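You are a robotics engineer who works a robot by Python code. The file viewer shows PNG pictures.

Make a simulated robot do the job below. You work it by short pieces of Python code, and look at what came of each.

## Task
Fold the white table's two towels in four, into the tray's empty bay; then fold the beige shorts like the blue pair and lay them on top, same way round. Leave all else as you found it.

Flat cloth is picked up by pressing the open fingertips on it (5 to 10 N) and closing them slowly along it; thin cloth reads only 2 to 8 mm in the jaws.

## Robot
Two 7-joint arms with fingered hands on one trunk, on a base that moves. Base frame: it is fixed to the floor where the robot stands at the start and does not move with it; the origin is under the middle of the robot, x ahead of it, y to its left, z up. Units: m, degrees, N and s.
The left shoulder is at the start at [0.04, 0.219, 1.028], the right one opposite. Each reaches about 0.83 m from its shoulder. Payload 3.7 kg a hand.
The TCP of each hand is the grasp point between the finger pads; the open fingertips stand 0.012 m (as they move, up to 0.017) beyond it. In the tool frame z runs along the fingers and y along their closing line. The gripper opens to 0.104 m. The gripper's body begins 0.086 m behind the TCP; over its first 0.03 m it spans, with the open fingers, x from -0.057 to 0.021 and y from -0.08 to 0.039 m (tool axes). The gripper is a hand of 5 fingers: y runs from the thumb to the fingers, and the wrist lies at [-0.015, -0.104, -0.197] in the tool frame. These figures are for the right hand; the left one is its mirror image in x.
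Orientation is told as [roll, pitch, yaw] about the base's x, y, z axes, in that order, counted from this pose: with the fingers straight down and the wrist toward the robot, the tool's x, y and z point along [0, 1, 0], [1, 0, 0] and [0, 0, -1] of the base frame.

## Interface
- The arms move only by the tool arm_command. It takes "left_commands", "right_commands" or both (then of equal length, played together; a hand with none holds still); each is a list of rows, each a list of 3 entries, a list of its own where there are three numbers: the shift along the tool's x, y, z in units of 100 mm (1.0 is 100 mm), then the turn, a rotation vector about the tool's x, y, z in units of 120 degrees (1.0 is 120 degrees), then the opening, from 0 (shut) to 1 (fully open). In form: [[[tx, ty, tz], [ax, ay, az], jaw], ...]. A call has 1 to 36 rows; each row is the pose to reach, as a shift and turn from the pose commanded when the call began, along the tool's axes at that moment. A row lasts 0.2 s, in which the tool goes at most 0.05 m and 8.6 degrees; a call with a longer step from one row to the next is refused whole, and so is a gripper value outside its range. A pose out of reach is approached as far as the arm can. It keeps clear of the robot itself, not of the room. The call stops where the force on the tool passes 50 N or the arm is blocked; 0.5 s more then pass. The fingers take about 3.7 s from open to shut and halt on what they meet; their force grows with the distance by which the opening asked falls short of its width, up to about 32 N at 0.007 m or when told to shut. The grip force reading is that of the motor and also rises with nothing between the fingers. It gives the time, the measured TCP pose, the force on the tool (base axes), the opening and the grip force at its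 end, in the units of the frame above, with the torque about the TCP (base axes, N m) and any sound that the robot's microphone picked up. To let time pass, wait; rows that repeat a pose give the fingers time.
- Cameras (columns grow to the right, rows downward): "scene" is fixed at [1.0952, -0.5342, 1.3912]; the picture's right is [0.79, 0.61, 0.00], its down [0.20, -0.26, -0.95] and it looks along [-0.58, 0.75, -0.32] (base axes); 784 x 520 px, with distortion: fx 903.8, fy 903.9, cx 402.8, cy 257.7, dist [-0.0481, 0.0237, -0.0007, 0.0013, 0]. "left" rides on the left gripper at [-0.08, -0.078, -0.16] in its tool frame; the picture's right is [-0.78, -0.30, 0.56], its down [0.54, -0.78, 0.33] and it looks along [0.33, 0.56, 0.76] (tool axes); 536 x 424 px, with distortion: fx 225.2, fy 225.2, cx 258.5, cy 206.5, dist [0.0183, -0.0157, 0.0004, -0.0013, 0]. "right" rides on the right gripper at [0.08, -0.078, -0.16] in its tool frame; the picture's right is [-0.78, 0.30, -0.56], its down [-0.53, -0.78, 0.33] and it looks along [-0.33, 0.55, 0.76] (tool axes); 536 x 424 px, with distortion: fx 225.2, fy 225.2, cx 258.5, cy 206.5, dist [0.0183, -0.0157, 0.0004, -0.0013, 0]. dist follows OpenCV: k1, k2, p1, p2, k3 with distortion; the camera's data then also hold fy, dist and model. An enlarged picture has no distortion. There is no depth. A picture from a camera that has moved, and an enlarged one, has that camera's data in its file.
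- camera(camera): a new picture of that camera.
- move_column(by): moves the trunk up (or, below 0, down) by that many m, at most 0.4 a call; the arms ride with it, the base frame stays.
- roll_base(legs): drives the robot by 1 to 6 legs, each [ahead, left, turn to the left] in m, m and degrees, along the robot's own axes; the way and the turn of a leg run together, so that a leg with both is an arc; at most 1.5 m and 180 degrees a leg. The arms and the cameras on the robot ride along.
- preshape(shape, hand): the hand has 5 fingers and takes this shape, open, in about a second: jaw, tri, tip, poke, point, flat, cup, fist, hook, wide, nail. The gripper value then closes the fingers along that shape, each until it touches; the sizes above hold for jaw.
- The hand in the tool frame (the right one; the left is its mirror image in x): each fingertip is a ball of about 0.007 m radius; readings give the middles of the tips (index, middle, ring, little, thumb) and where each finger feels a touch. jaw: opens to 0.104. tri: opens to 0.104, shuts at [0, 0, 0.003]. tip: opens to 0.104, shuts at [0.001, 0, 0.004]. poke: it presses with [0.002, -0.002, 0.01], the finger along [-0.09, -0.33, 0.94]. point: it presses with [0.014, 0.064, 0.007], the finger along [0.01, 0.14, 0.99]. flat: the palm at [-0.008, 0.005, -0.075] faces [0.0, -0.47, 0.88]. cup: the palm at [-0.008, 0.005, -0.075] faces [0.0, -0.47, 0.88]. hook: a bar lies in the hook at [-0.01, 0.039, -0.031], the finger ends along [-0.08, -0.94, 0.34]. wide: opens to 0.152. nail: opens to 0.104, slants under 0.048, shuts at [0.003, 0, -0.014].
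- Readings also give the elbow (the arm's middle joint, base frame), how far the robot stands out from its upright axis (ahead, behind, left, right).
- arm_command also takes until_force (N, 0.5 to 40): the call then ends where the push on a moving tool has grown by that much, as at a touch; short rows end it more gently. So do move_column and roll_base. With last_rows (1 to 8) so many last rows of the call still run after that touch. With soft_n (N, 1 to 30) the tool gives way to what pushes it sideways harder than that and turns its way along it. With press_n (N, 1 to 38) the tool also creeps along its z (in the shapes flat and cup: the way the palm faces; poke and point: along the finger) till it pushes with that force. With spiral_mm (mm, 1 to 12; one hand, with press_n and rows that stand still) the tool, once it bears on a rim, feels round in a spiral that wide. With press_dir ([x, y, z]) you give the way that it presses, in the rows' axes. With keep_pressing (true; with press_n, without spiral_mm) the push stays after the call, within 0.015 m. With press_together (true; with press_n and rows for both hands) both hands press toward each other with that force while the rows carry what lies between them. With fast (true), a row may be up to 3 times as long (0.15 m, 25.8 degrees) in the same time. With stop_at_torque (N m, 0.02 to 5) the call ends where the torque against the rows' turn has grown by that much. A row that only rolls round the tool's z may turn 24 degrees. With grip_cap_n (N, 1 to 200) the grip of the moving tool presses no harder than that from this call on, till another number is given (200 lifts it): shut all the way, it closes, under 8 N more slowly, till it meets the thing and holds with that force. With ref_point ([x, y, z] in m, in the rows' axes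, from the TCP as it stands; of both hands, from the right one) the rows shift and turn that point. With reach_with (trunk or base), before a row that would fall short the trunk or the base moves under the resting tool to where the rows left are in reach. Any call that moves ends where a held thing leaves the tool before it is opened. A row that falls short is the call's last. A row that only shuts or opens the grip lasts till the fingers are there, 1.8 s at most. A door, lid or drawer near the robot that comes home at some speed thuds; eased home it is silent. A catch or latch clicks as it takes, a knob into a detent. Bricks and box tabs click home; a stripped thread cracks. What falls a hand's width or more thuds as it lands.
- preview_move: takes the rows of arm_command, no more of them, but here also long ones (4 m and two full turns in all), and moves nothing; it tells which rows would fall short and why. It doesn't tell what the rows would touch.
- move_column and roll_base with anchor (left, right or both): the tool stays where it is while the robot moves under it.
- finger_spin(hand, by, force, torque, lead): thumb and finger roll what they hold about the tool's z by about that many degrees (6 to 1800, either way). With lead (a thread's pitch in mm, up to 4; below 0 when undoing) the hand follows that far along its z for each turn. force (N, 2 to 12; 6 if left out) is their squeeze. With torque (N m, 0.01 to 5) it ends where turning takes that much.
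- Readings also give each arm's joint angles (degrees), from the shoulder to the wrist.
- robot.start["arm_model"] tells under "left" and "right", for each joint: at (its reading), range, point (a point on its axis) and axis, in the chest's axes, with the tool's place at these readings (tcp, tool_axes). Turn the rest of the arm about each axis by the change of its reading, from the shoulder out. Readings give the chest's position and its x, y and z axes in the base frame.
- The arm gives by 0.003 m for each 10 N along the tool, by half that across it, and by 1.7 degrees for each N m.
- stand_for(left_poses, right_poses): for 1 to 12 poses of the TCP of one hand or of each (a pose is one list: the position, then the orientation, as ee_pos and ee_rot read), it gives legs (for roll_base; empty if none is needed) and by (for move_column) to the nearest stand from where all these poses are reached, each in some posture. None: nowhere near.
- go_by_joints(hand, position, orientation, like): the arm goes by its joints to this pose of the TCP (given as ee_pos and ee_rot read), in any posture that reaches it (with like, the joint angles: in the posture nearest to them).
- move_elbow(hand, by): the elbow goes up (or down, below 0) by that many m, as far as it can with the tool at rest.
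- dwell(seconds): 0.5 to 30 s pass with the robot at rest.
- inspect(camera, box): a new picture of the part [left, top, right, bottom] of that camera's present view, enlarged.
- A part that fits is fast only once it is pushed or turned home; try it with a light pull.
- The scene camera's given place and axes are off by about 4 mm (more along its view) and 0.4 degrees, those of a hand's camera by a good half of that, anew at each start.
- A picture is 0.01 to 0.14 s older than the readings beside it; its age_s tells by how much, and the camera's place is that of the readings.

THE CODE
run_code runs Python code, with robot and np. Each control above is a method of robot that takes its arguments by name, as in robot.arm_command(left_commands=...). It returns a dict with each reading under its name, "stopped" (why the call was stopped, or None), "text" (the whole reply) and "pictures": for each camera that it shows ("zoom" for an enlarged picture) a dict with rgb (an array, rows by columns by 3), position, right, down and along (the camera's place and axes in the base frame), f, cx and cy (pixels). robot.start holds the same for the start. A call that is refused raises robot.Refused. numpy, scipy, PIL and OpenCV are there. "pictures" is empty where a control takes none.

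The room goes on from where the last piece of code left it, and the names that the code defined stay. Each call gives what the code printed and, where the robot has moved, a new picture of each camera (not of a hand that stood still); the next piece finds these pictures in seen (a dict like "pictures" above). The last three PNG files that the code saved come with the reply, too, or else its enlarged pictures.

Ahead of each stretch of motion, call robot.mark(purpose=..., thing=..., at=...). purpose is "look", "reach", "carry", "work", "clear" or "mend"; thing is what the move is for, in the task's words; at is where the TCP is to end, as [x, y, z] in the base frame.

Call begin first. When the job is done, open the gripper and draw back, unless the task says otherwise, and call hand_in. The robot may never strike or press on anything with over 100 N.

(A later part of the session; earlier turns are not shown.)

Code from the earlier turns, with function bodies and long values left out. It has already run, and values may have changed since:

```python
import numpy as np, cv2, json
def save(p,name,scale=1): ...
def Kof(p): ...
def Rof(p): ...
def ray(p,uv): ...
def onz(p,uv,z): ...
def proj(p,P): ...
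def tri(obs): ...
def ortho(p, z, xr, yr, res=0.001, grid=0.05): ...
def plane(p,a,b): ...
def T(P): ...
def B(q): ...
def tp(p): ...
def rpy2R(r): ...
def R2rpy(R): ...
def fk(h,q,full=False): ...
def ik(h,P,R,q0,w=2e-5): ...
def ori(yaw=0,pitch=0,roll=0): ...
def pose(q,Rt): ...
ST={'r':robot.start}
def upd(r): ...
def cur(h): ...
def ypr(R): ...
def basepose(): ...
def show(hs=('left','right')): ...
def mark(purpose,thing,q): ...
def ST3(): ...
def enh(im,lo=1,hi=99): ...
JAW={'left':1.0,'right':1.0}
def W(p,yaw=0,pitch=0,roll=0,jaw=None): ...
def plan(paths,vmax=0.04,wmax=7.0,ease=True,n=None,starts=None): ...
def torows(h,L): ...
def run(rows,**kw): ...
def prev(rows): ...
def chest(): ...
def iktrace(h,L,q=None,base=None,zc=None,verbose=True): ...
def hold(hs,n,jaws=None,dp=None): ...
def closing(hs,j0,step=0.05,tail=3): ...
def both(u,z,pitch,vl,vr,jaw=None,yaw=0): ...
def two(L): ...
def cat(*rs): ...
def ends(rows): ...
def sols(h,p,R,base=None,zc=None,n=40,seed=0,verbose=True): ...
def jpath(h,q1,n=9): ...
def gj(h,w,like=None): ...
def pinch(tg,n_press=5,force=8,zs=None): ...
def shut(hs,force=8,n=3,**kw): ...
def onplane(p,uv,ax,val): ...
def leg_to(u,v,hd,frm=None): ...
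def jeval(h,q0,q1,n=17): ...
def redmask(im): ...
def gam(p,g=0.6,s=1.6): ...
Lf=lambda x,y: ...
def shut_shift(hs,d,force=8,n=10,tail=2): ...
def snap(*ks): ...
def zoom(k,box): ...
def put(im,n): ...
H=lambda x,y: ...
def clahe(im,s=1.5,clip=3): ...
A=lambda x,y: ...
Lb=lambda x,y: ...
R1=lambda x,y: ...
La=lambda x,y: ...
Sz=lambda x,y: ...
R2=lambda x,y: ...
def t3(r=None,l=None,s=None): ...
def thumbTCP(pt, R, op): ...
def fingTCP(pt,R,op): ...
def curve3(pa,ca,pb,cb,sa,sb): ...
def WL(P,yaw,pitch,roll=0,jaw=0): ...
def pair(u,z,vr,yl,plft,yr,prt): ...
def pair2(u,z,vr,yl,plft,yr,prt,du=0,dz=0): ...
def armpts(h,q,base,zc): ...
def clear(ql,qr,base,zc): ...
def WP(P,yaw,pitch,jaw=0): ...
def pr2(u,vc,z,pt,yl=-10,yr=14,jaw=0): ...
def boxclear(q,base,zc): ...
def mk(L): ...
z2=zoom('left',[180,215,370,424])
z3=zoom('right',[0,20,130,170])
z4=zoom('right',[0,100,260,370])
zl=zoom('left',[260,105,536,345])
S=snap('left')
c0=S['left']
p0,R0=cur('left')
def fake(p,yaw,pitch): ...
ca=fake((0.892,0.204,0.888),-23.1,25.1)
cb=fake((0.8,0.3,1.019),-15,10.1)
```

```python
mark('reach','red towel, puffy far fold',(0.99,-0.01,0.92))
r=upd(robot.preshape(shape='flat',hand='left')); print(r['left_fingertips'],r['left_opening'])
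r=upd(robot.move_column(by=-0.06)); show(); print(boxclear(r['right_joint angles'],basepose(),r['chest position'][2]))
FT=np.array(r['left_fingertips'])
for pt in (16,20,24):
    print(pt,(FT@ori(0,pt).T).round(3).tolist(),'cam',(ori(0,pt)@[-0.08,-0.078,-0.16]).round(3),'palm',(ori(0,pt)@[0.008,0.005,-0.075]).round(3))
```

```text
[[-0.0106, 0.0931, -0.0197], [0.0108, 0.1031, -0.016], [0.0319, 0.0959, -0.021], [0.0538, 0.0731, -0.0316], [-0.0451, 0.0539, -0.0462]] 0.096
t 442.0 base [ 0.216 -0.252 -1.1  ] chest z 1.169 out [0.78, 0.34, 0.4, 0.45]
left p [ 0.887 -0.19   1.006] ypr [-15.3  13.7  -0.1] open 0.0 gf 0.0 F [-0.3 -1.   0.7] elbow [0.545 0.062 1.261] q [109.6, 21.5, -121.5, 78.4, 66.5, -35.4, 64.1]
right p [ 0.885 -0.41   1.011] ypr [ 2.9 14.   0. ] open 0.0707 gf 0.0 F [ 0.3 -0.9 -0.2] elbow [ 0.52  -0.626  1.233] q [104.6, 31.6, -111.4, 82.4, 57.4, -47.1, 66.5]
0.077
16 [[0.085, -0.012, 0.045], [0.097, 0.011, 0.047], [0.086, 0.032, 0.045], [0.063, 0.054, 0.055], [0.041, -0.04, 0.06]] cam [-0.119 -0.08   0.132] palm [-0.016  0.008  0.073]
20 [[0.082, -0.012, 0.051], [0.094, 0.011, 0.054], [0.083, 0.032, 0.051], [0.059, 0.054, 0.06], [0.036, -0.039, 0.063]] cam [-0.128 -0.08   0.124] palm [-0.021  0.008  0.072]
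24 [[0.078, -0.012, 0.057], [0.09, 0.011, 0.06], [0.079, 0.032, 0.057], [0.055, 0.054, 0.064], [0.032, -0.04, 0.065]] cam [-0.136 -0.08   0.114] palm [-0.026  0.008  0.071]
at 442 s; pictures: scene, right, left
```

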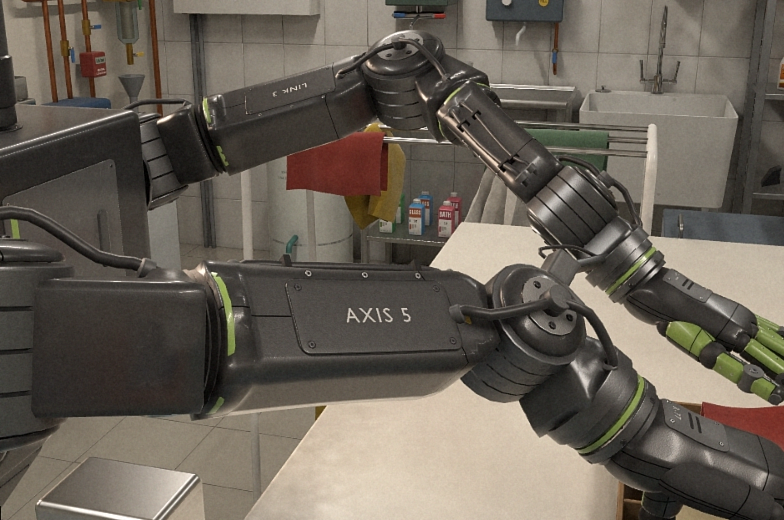

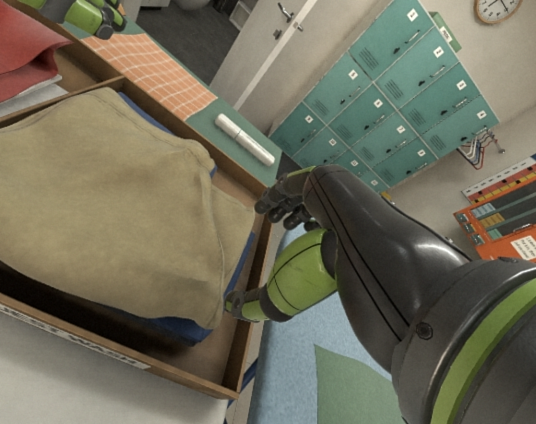

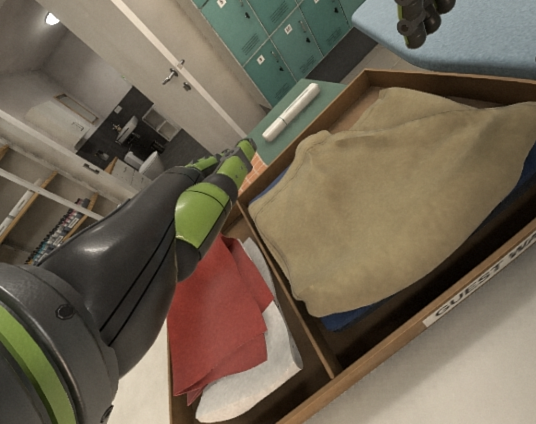

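```python
JAW['left']=1.0
print(r['text'][r['text'].find('left_opening'):][:120])
jl=None
rows=plan({'left':[W((0.95,-0.06,0.965),-6,18,0,1.0),W((0.998,-0.008,0.92),0,20,0,1.0)]},vmax=0.03,wmax=5)
pv=prev(rows); pv2=prev({'left':[W((0.998,-0.008,0.842),0,20,0,1.0)]})
iktrace('left',[W((0.998,-0.008,0.92),0,20),W((0.998,-0.008,0.845),0,20)])
```

```text
left_opening: 0.0
left_finger_force: 0.0
left_shape: flat
left_fingertips: [[-0.0117, 0.0944, -0.0199], [0.0112, 0.1063,
9 rows; every row is in reach
left fingertips at the last pose, as now bent (base frame): [[0.999, 0.408, 0.973], [1.0, 0.434, 0.975], [0.982, 0.449, 0.972], [0.952, 0.461, 0.981], [0.969, 0.365, 0.984]]
1 rows; every row is in reach
left fingertips at the last pose, as now bent (base frame): [[0.999, 0.409, 0.895], [1.0, 0.434, 0.897], [0.982, 0.449, 0.894], [0.952, 0.461, 0.903], [0.969, 0.365, 0.906]]
left [ 0.998 -0.008  0.92 ] [ 0. 20.  0.] err 0.000 [  91.   22. -123.   43.   71.  -19.   53.] elb [0.56 0.07 1.17]
left [ 0.998 -0.008  0.845] [ 0. 20.  0.] err 0.000 [  81.   17. -123.   29.   74.  -12.   48.] elb [0.56 0.04 1.11]
at 442 s; pictures: scene
```

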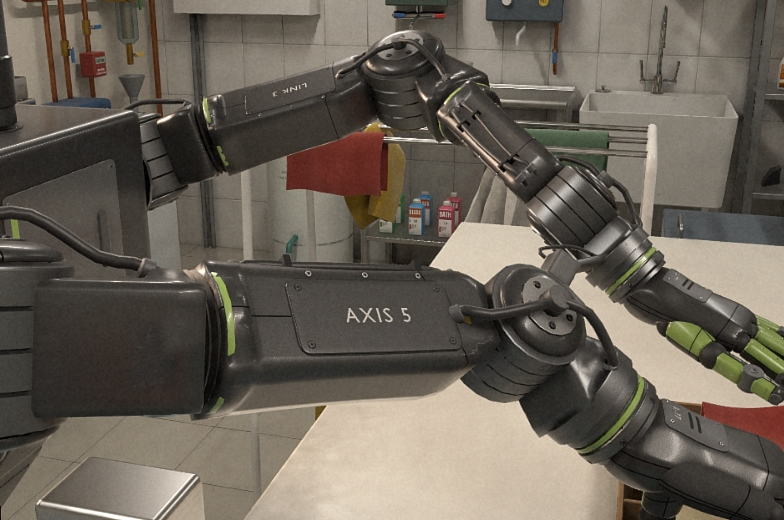

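```python
rows=plan({'left':[W((0.95,-0.06,0.965),-6,18,0,1.0),W((1.005,-0.008,0.915),0,20,0,1.0)]},vmax=0.03,wmax=5)
r=run(rows); print(r['stopped']); show(('left',)); print(r['left_fingertips'])
z2=zoom('left',[100,110,400,350]); put(clahe(z2['rgb'],1.8,2),'a'); z3=zoom('right',[0,0,130,130]); put(clahe(z3['rgb'],1.6,2),'b')
```

```text
None
t 445.2 base [ 0.216 -0.252 -1.1  ] chest z 1.1675 out [0.89, 0.34, 0.39, 0.45]
left p [ 1.004 -0.008  0.915] ypr [-0.  20.1  0.1] open 0.0 gf 0.1 F [-0.2 -0.1  0.8] elbow [0.559 0.061 1.154] q [89.2, 21.4, -119.1, 39.1, 72.2, -19.4, 47.5]
[[-0.0117, 0.0944, -0.0199], [0.0112, 0.1063, -0.0183], [0.0323, 0.0951, -0.0197], [0.054, 0.0759, -0.0358], [-0.0395, 0.0557, -0.0467]]
at 445 s; pictures: scene, left, a.png, b.png
```

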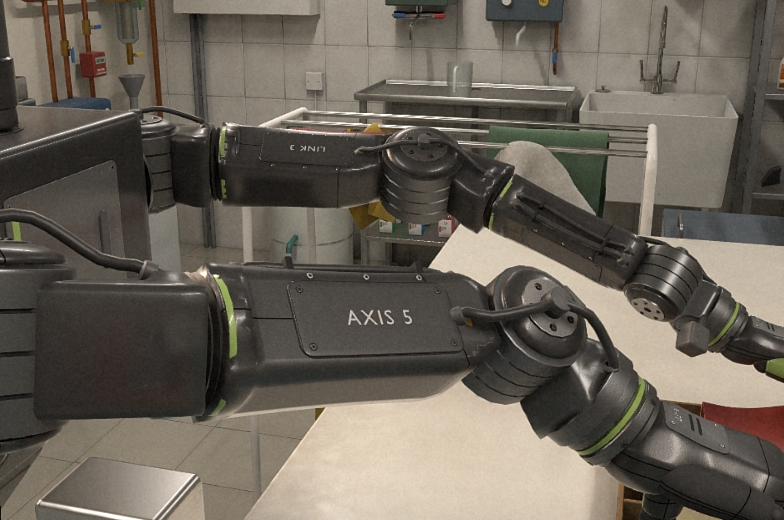

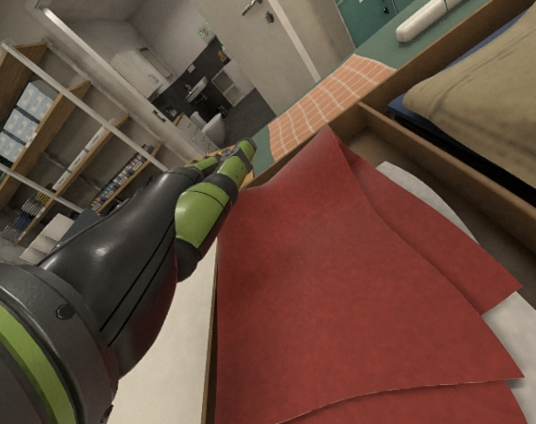

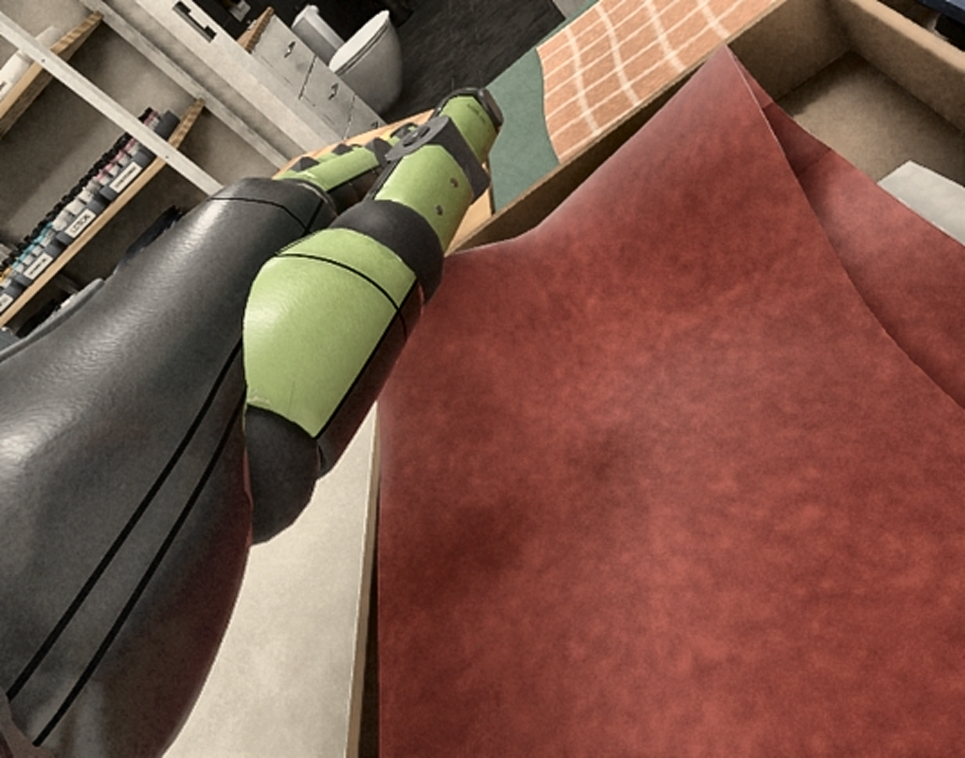

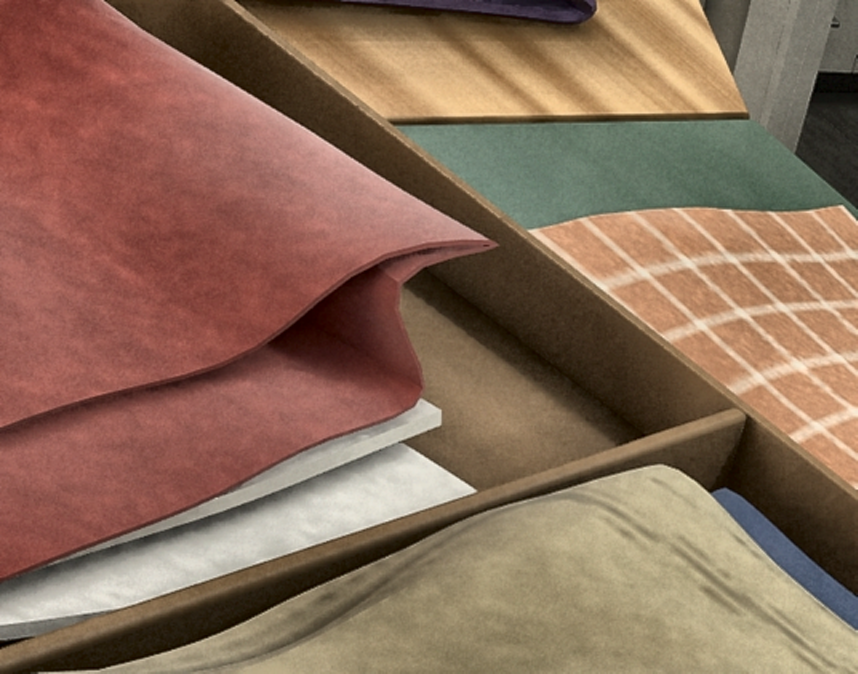

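```python
mark('work','red towel, pat the fold flat',(1.005,-0.008,0.84))
rows=plan({'left':[W((1.005,-0.008,0.832),0,20,0,1.0)]},vmax=0.008,ease=False)
r=run(rows,until_force=4); print(r['stopped']); show(('left',)); print(r.get('left_touch'))
z2=zoom('left',[200,80,500,330]); put(clahe(z2['rgb'],1.6,2),'a')
p,R=cur('left')
rows=plan({'left':[W((p[0]-0.002,p[1],0.88),0,20,0,1.0),W((0.985,-0.008,0.935),0,19,0,1.0)]},vmax=0.02)
r=run(rows); print(r['stopped']); show(('left',))
z2=zoom('left',[150,90,500,400]); put(clahe(z2['rgb'],1.6,2),'c'); z3=zoom('right',[0,0,130,130]); put(clahe(z3['rgb'],1.6,2),'b')
```

```text
STOPPED: stopped in row 11 (left hand): the force on the tool changed by as much as was asked; the commanded pose now lies on the row's line, as far along as the tool got
stopped in row 11 (left hand): the force on the tool changed by as much as was asked; the commanded pose now lies on the row's line, as far along as the tool got
t 449.0 base [ 0.216 -0.252 -1.1  ] chest z 1.1675 out [0.89, 0.34, 0.34, 0.45]
left p [ 1.007 -0.008  0.843] ypr [ 0.1 19.9 -0.1] open 0.0 gf 0.1 F [0.3 0.5 1.9] elbow [0.559 0.017 1.088] q [76.4, 13.4, -108.7, 19.1, 86.4, -14.3, 22.9]
None
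None
t 452.0 base [ 0.216 -0.252 -1.1  ] chest z 1.1681 out [0.87, 0.34, 0.42, 0.45]
left p [ 0.984 -0.009  0.936] ypr [-0.1 19.1  0.3] open 0.096 gf 0.1 F [-0.4 -0.2  0.7] elbow [0.549 0.089 1.177] q [93.6, 26.9, -118.3, 51.4, 62.6, -24.6, 56.6]
at 452 s; pictures: scene, left, a.png, c.png, b.png
```

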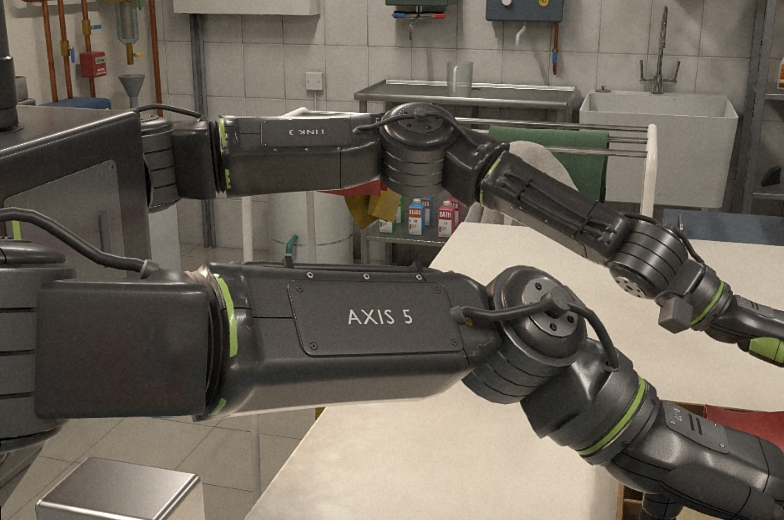

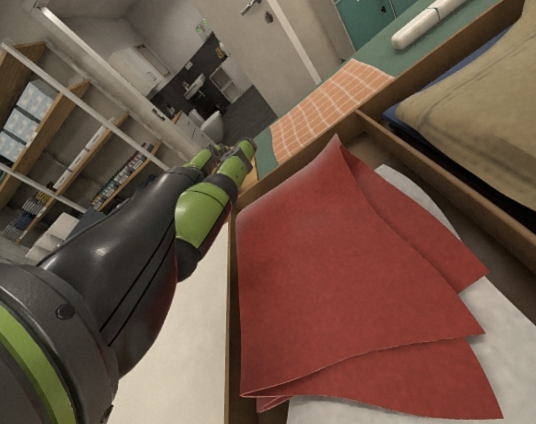

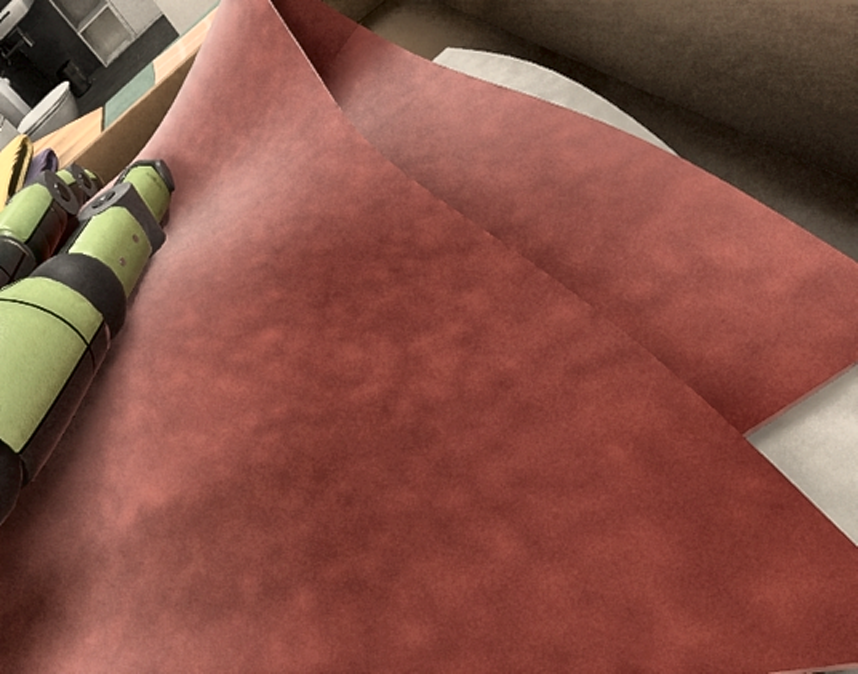

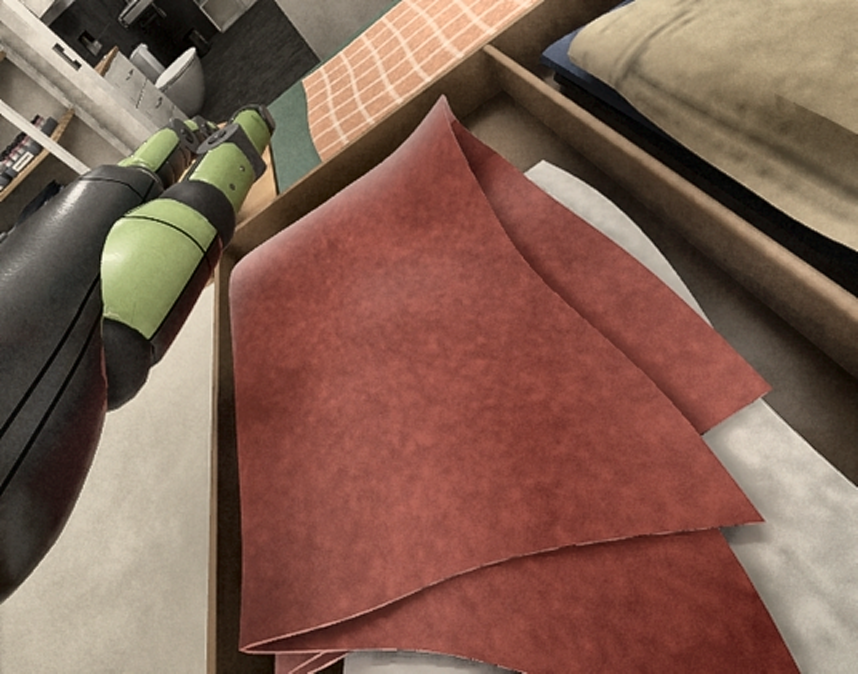

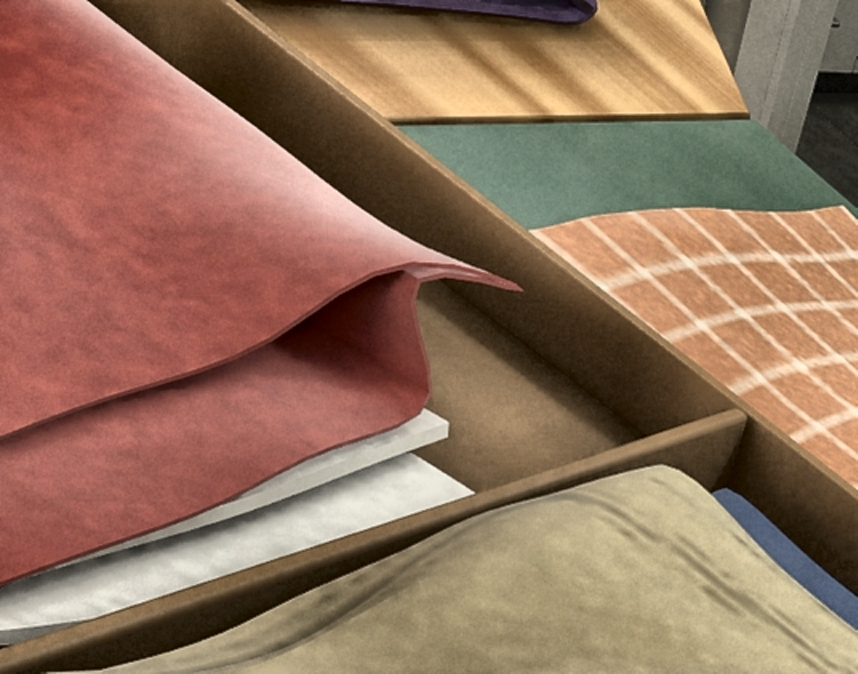

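```python
mark('clear','tray with towels and shorts',(0.80,-0.08,1.1))
zprev=z2
rows=plan({'left':[W((0.93,-0.01,1.02),-3,14,0,1.0),W((0.82,0.0,1.09),-8,8,0,1.0)],'right':[W((0.87,-0.40,1.07),4,13,0,0.9),W((0.81,-0.37,1.12),8,10,0,1.0)]},vmax=0.03,wmax=5)
pv=prev(rows)
q=ST['r']['right_joint angles']
for w in rows['right']: q=iktrace('right',[w],q=q,verbose=False); print(boxclear(q,basepose(),1.168),end=' ')
if 'every row is in reach' in pv['text']:
    r=run(rows); print(r['stopped'])
    r=upd(robot.preshape(shape='jaw',hand='left')); show()
    S=snap(); put(clahe(S['left']['rgb'],1.8,2),'a'); put(clahe(S['right']['rgb'],1.8,2),'b')
    put(np.hstack([ortho(S[c],0.895,(0.78,1.2),(-0.54,0.1),0.001) for c in ('left','right')]),'c')
```

```text
9 rows; every row is in reach
left fingertips at the last pose, as now bent (base frame): [[0.844, 0.337, 1.128], [0.848, 0.362, 1.125], [0.833, 0.381, 1.128], [0.806, 0.396, 1.136], [0.81, 0.299, 1.145]]
right fingertips at the last pose, as now bent (base frame): [[0.924, 0.007, 1.124], [0.933, -0.007, 1.124], [0.941, -0.022, 1.127], [0.948, -0.035, 1.141], [0.853, -0.043, 1.109]]
0.079 0.083 0.088 0.093 0.097 0.101 0.105 0.108 0.109 None
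t 455.9 base [ 0.216 -0.252 -1.1  ] chest z 1.1668 out [0.68, 0.34, 0.53, 0.45]
left p [0.819 0.001 1.09 ] ypr [-8.2  7.8 -0.2] open 0.0975 gf 0.2 F [-0.1 -0.4  0.5] elbow [0.446 0.198 1.275] q [122.6, 50.8, -117.1, 92.7, 83.2, -50.5, 39.6]
right p [ 0.809 -0.371  1.12 ] ypr [ 8.1 10.1  0.1] open 0.1009 gf 0.2 F [ 0.7 -0.7 -0.5] elbow [ 0.491 -0.637  1.291] q [118.0, 34.0, -105.3, 93.7, 74.2, -60.0, 58.4]
at 456 s; pictures: scene, right, left, a.png, b.png, c.png
```

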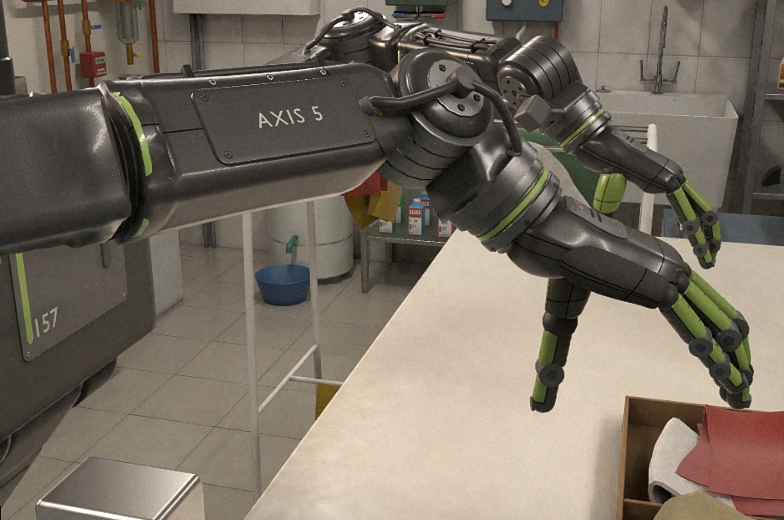

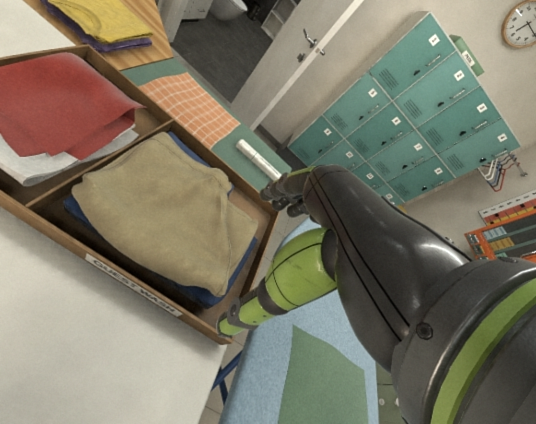

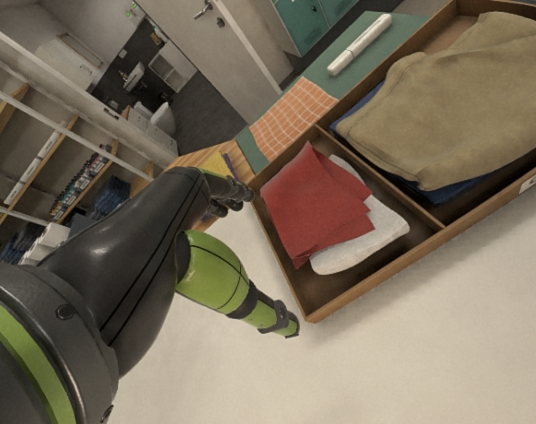

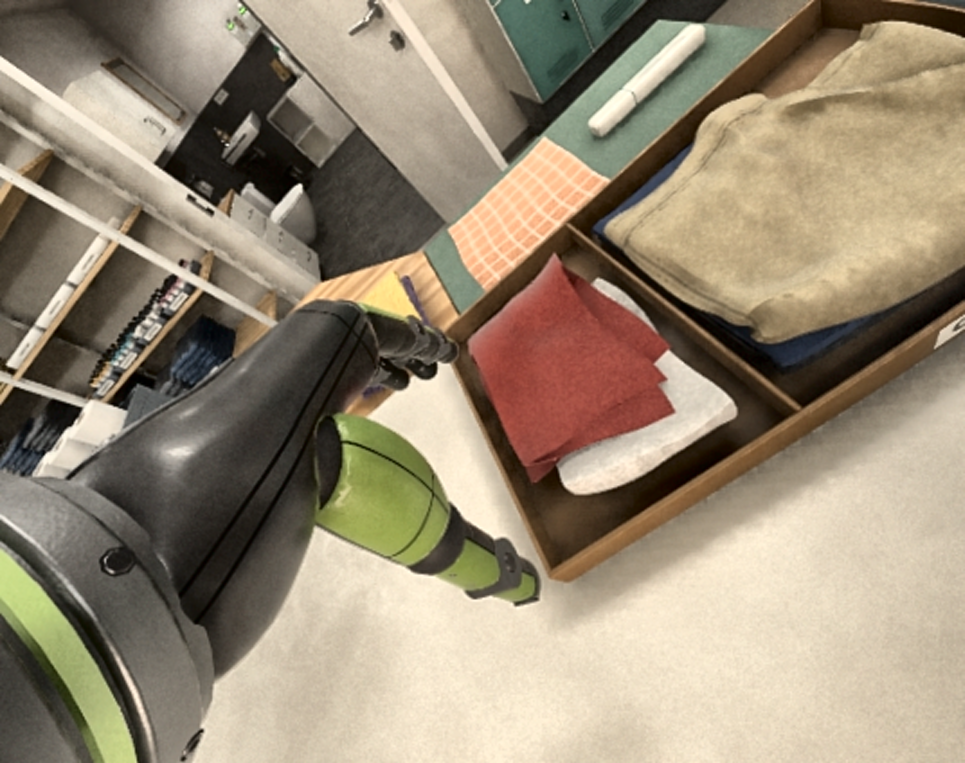

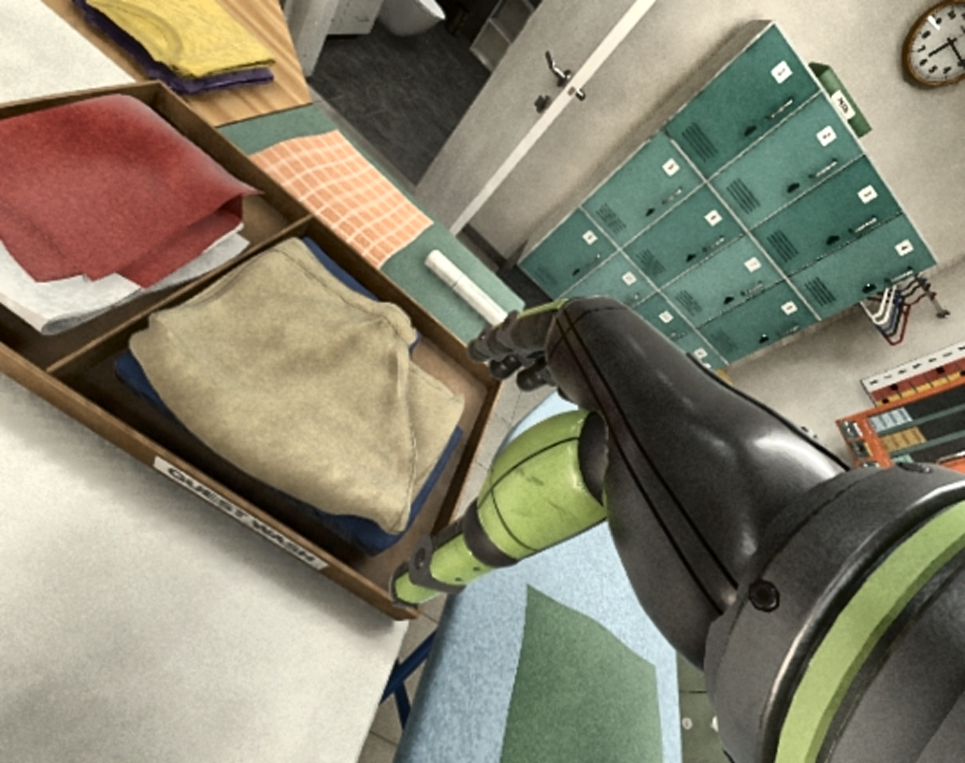

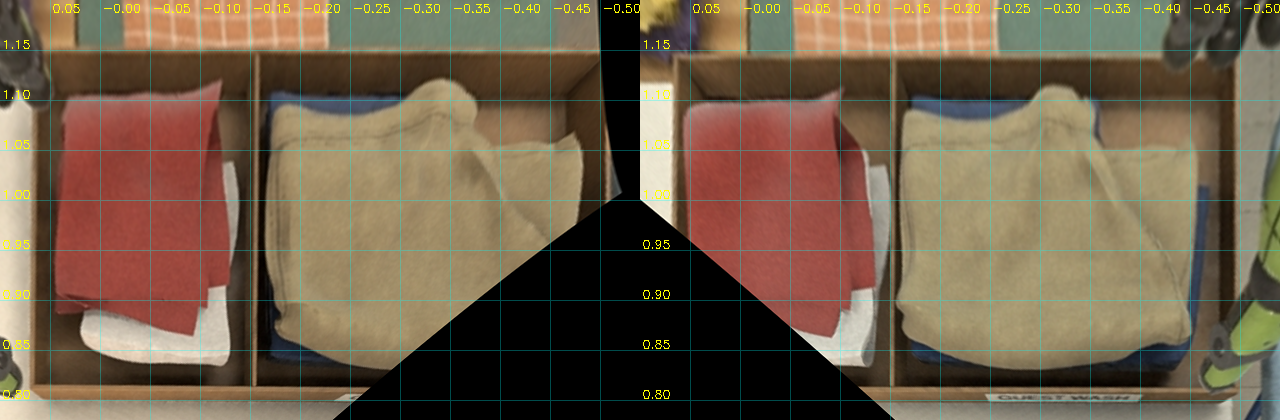

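Request:
hand_in()

```text
Handed in.
```

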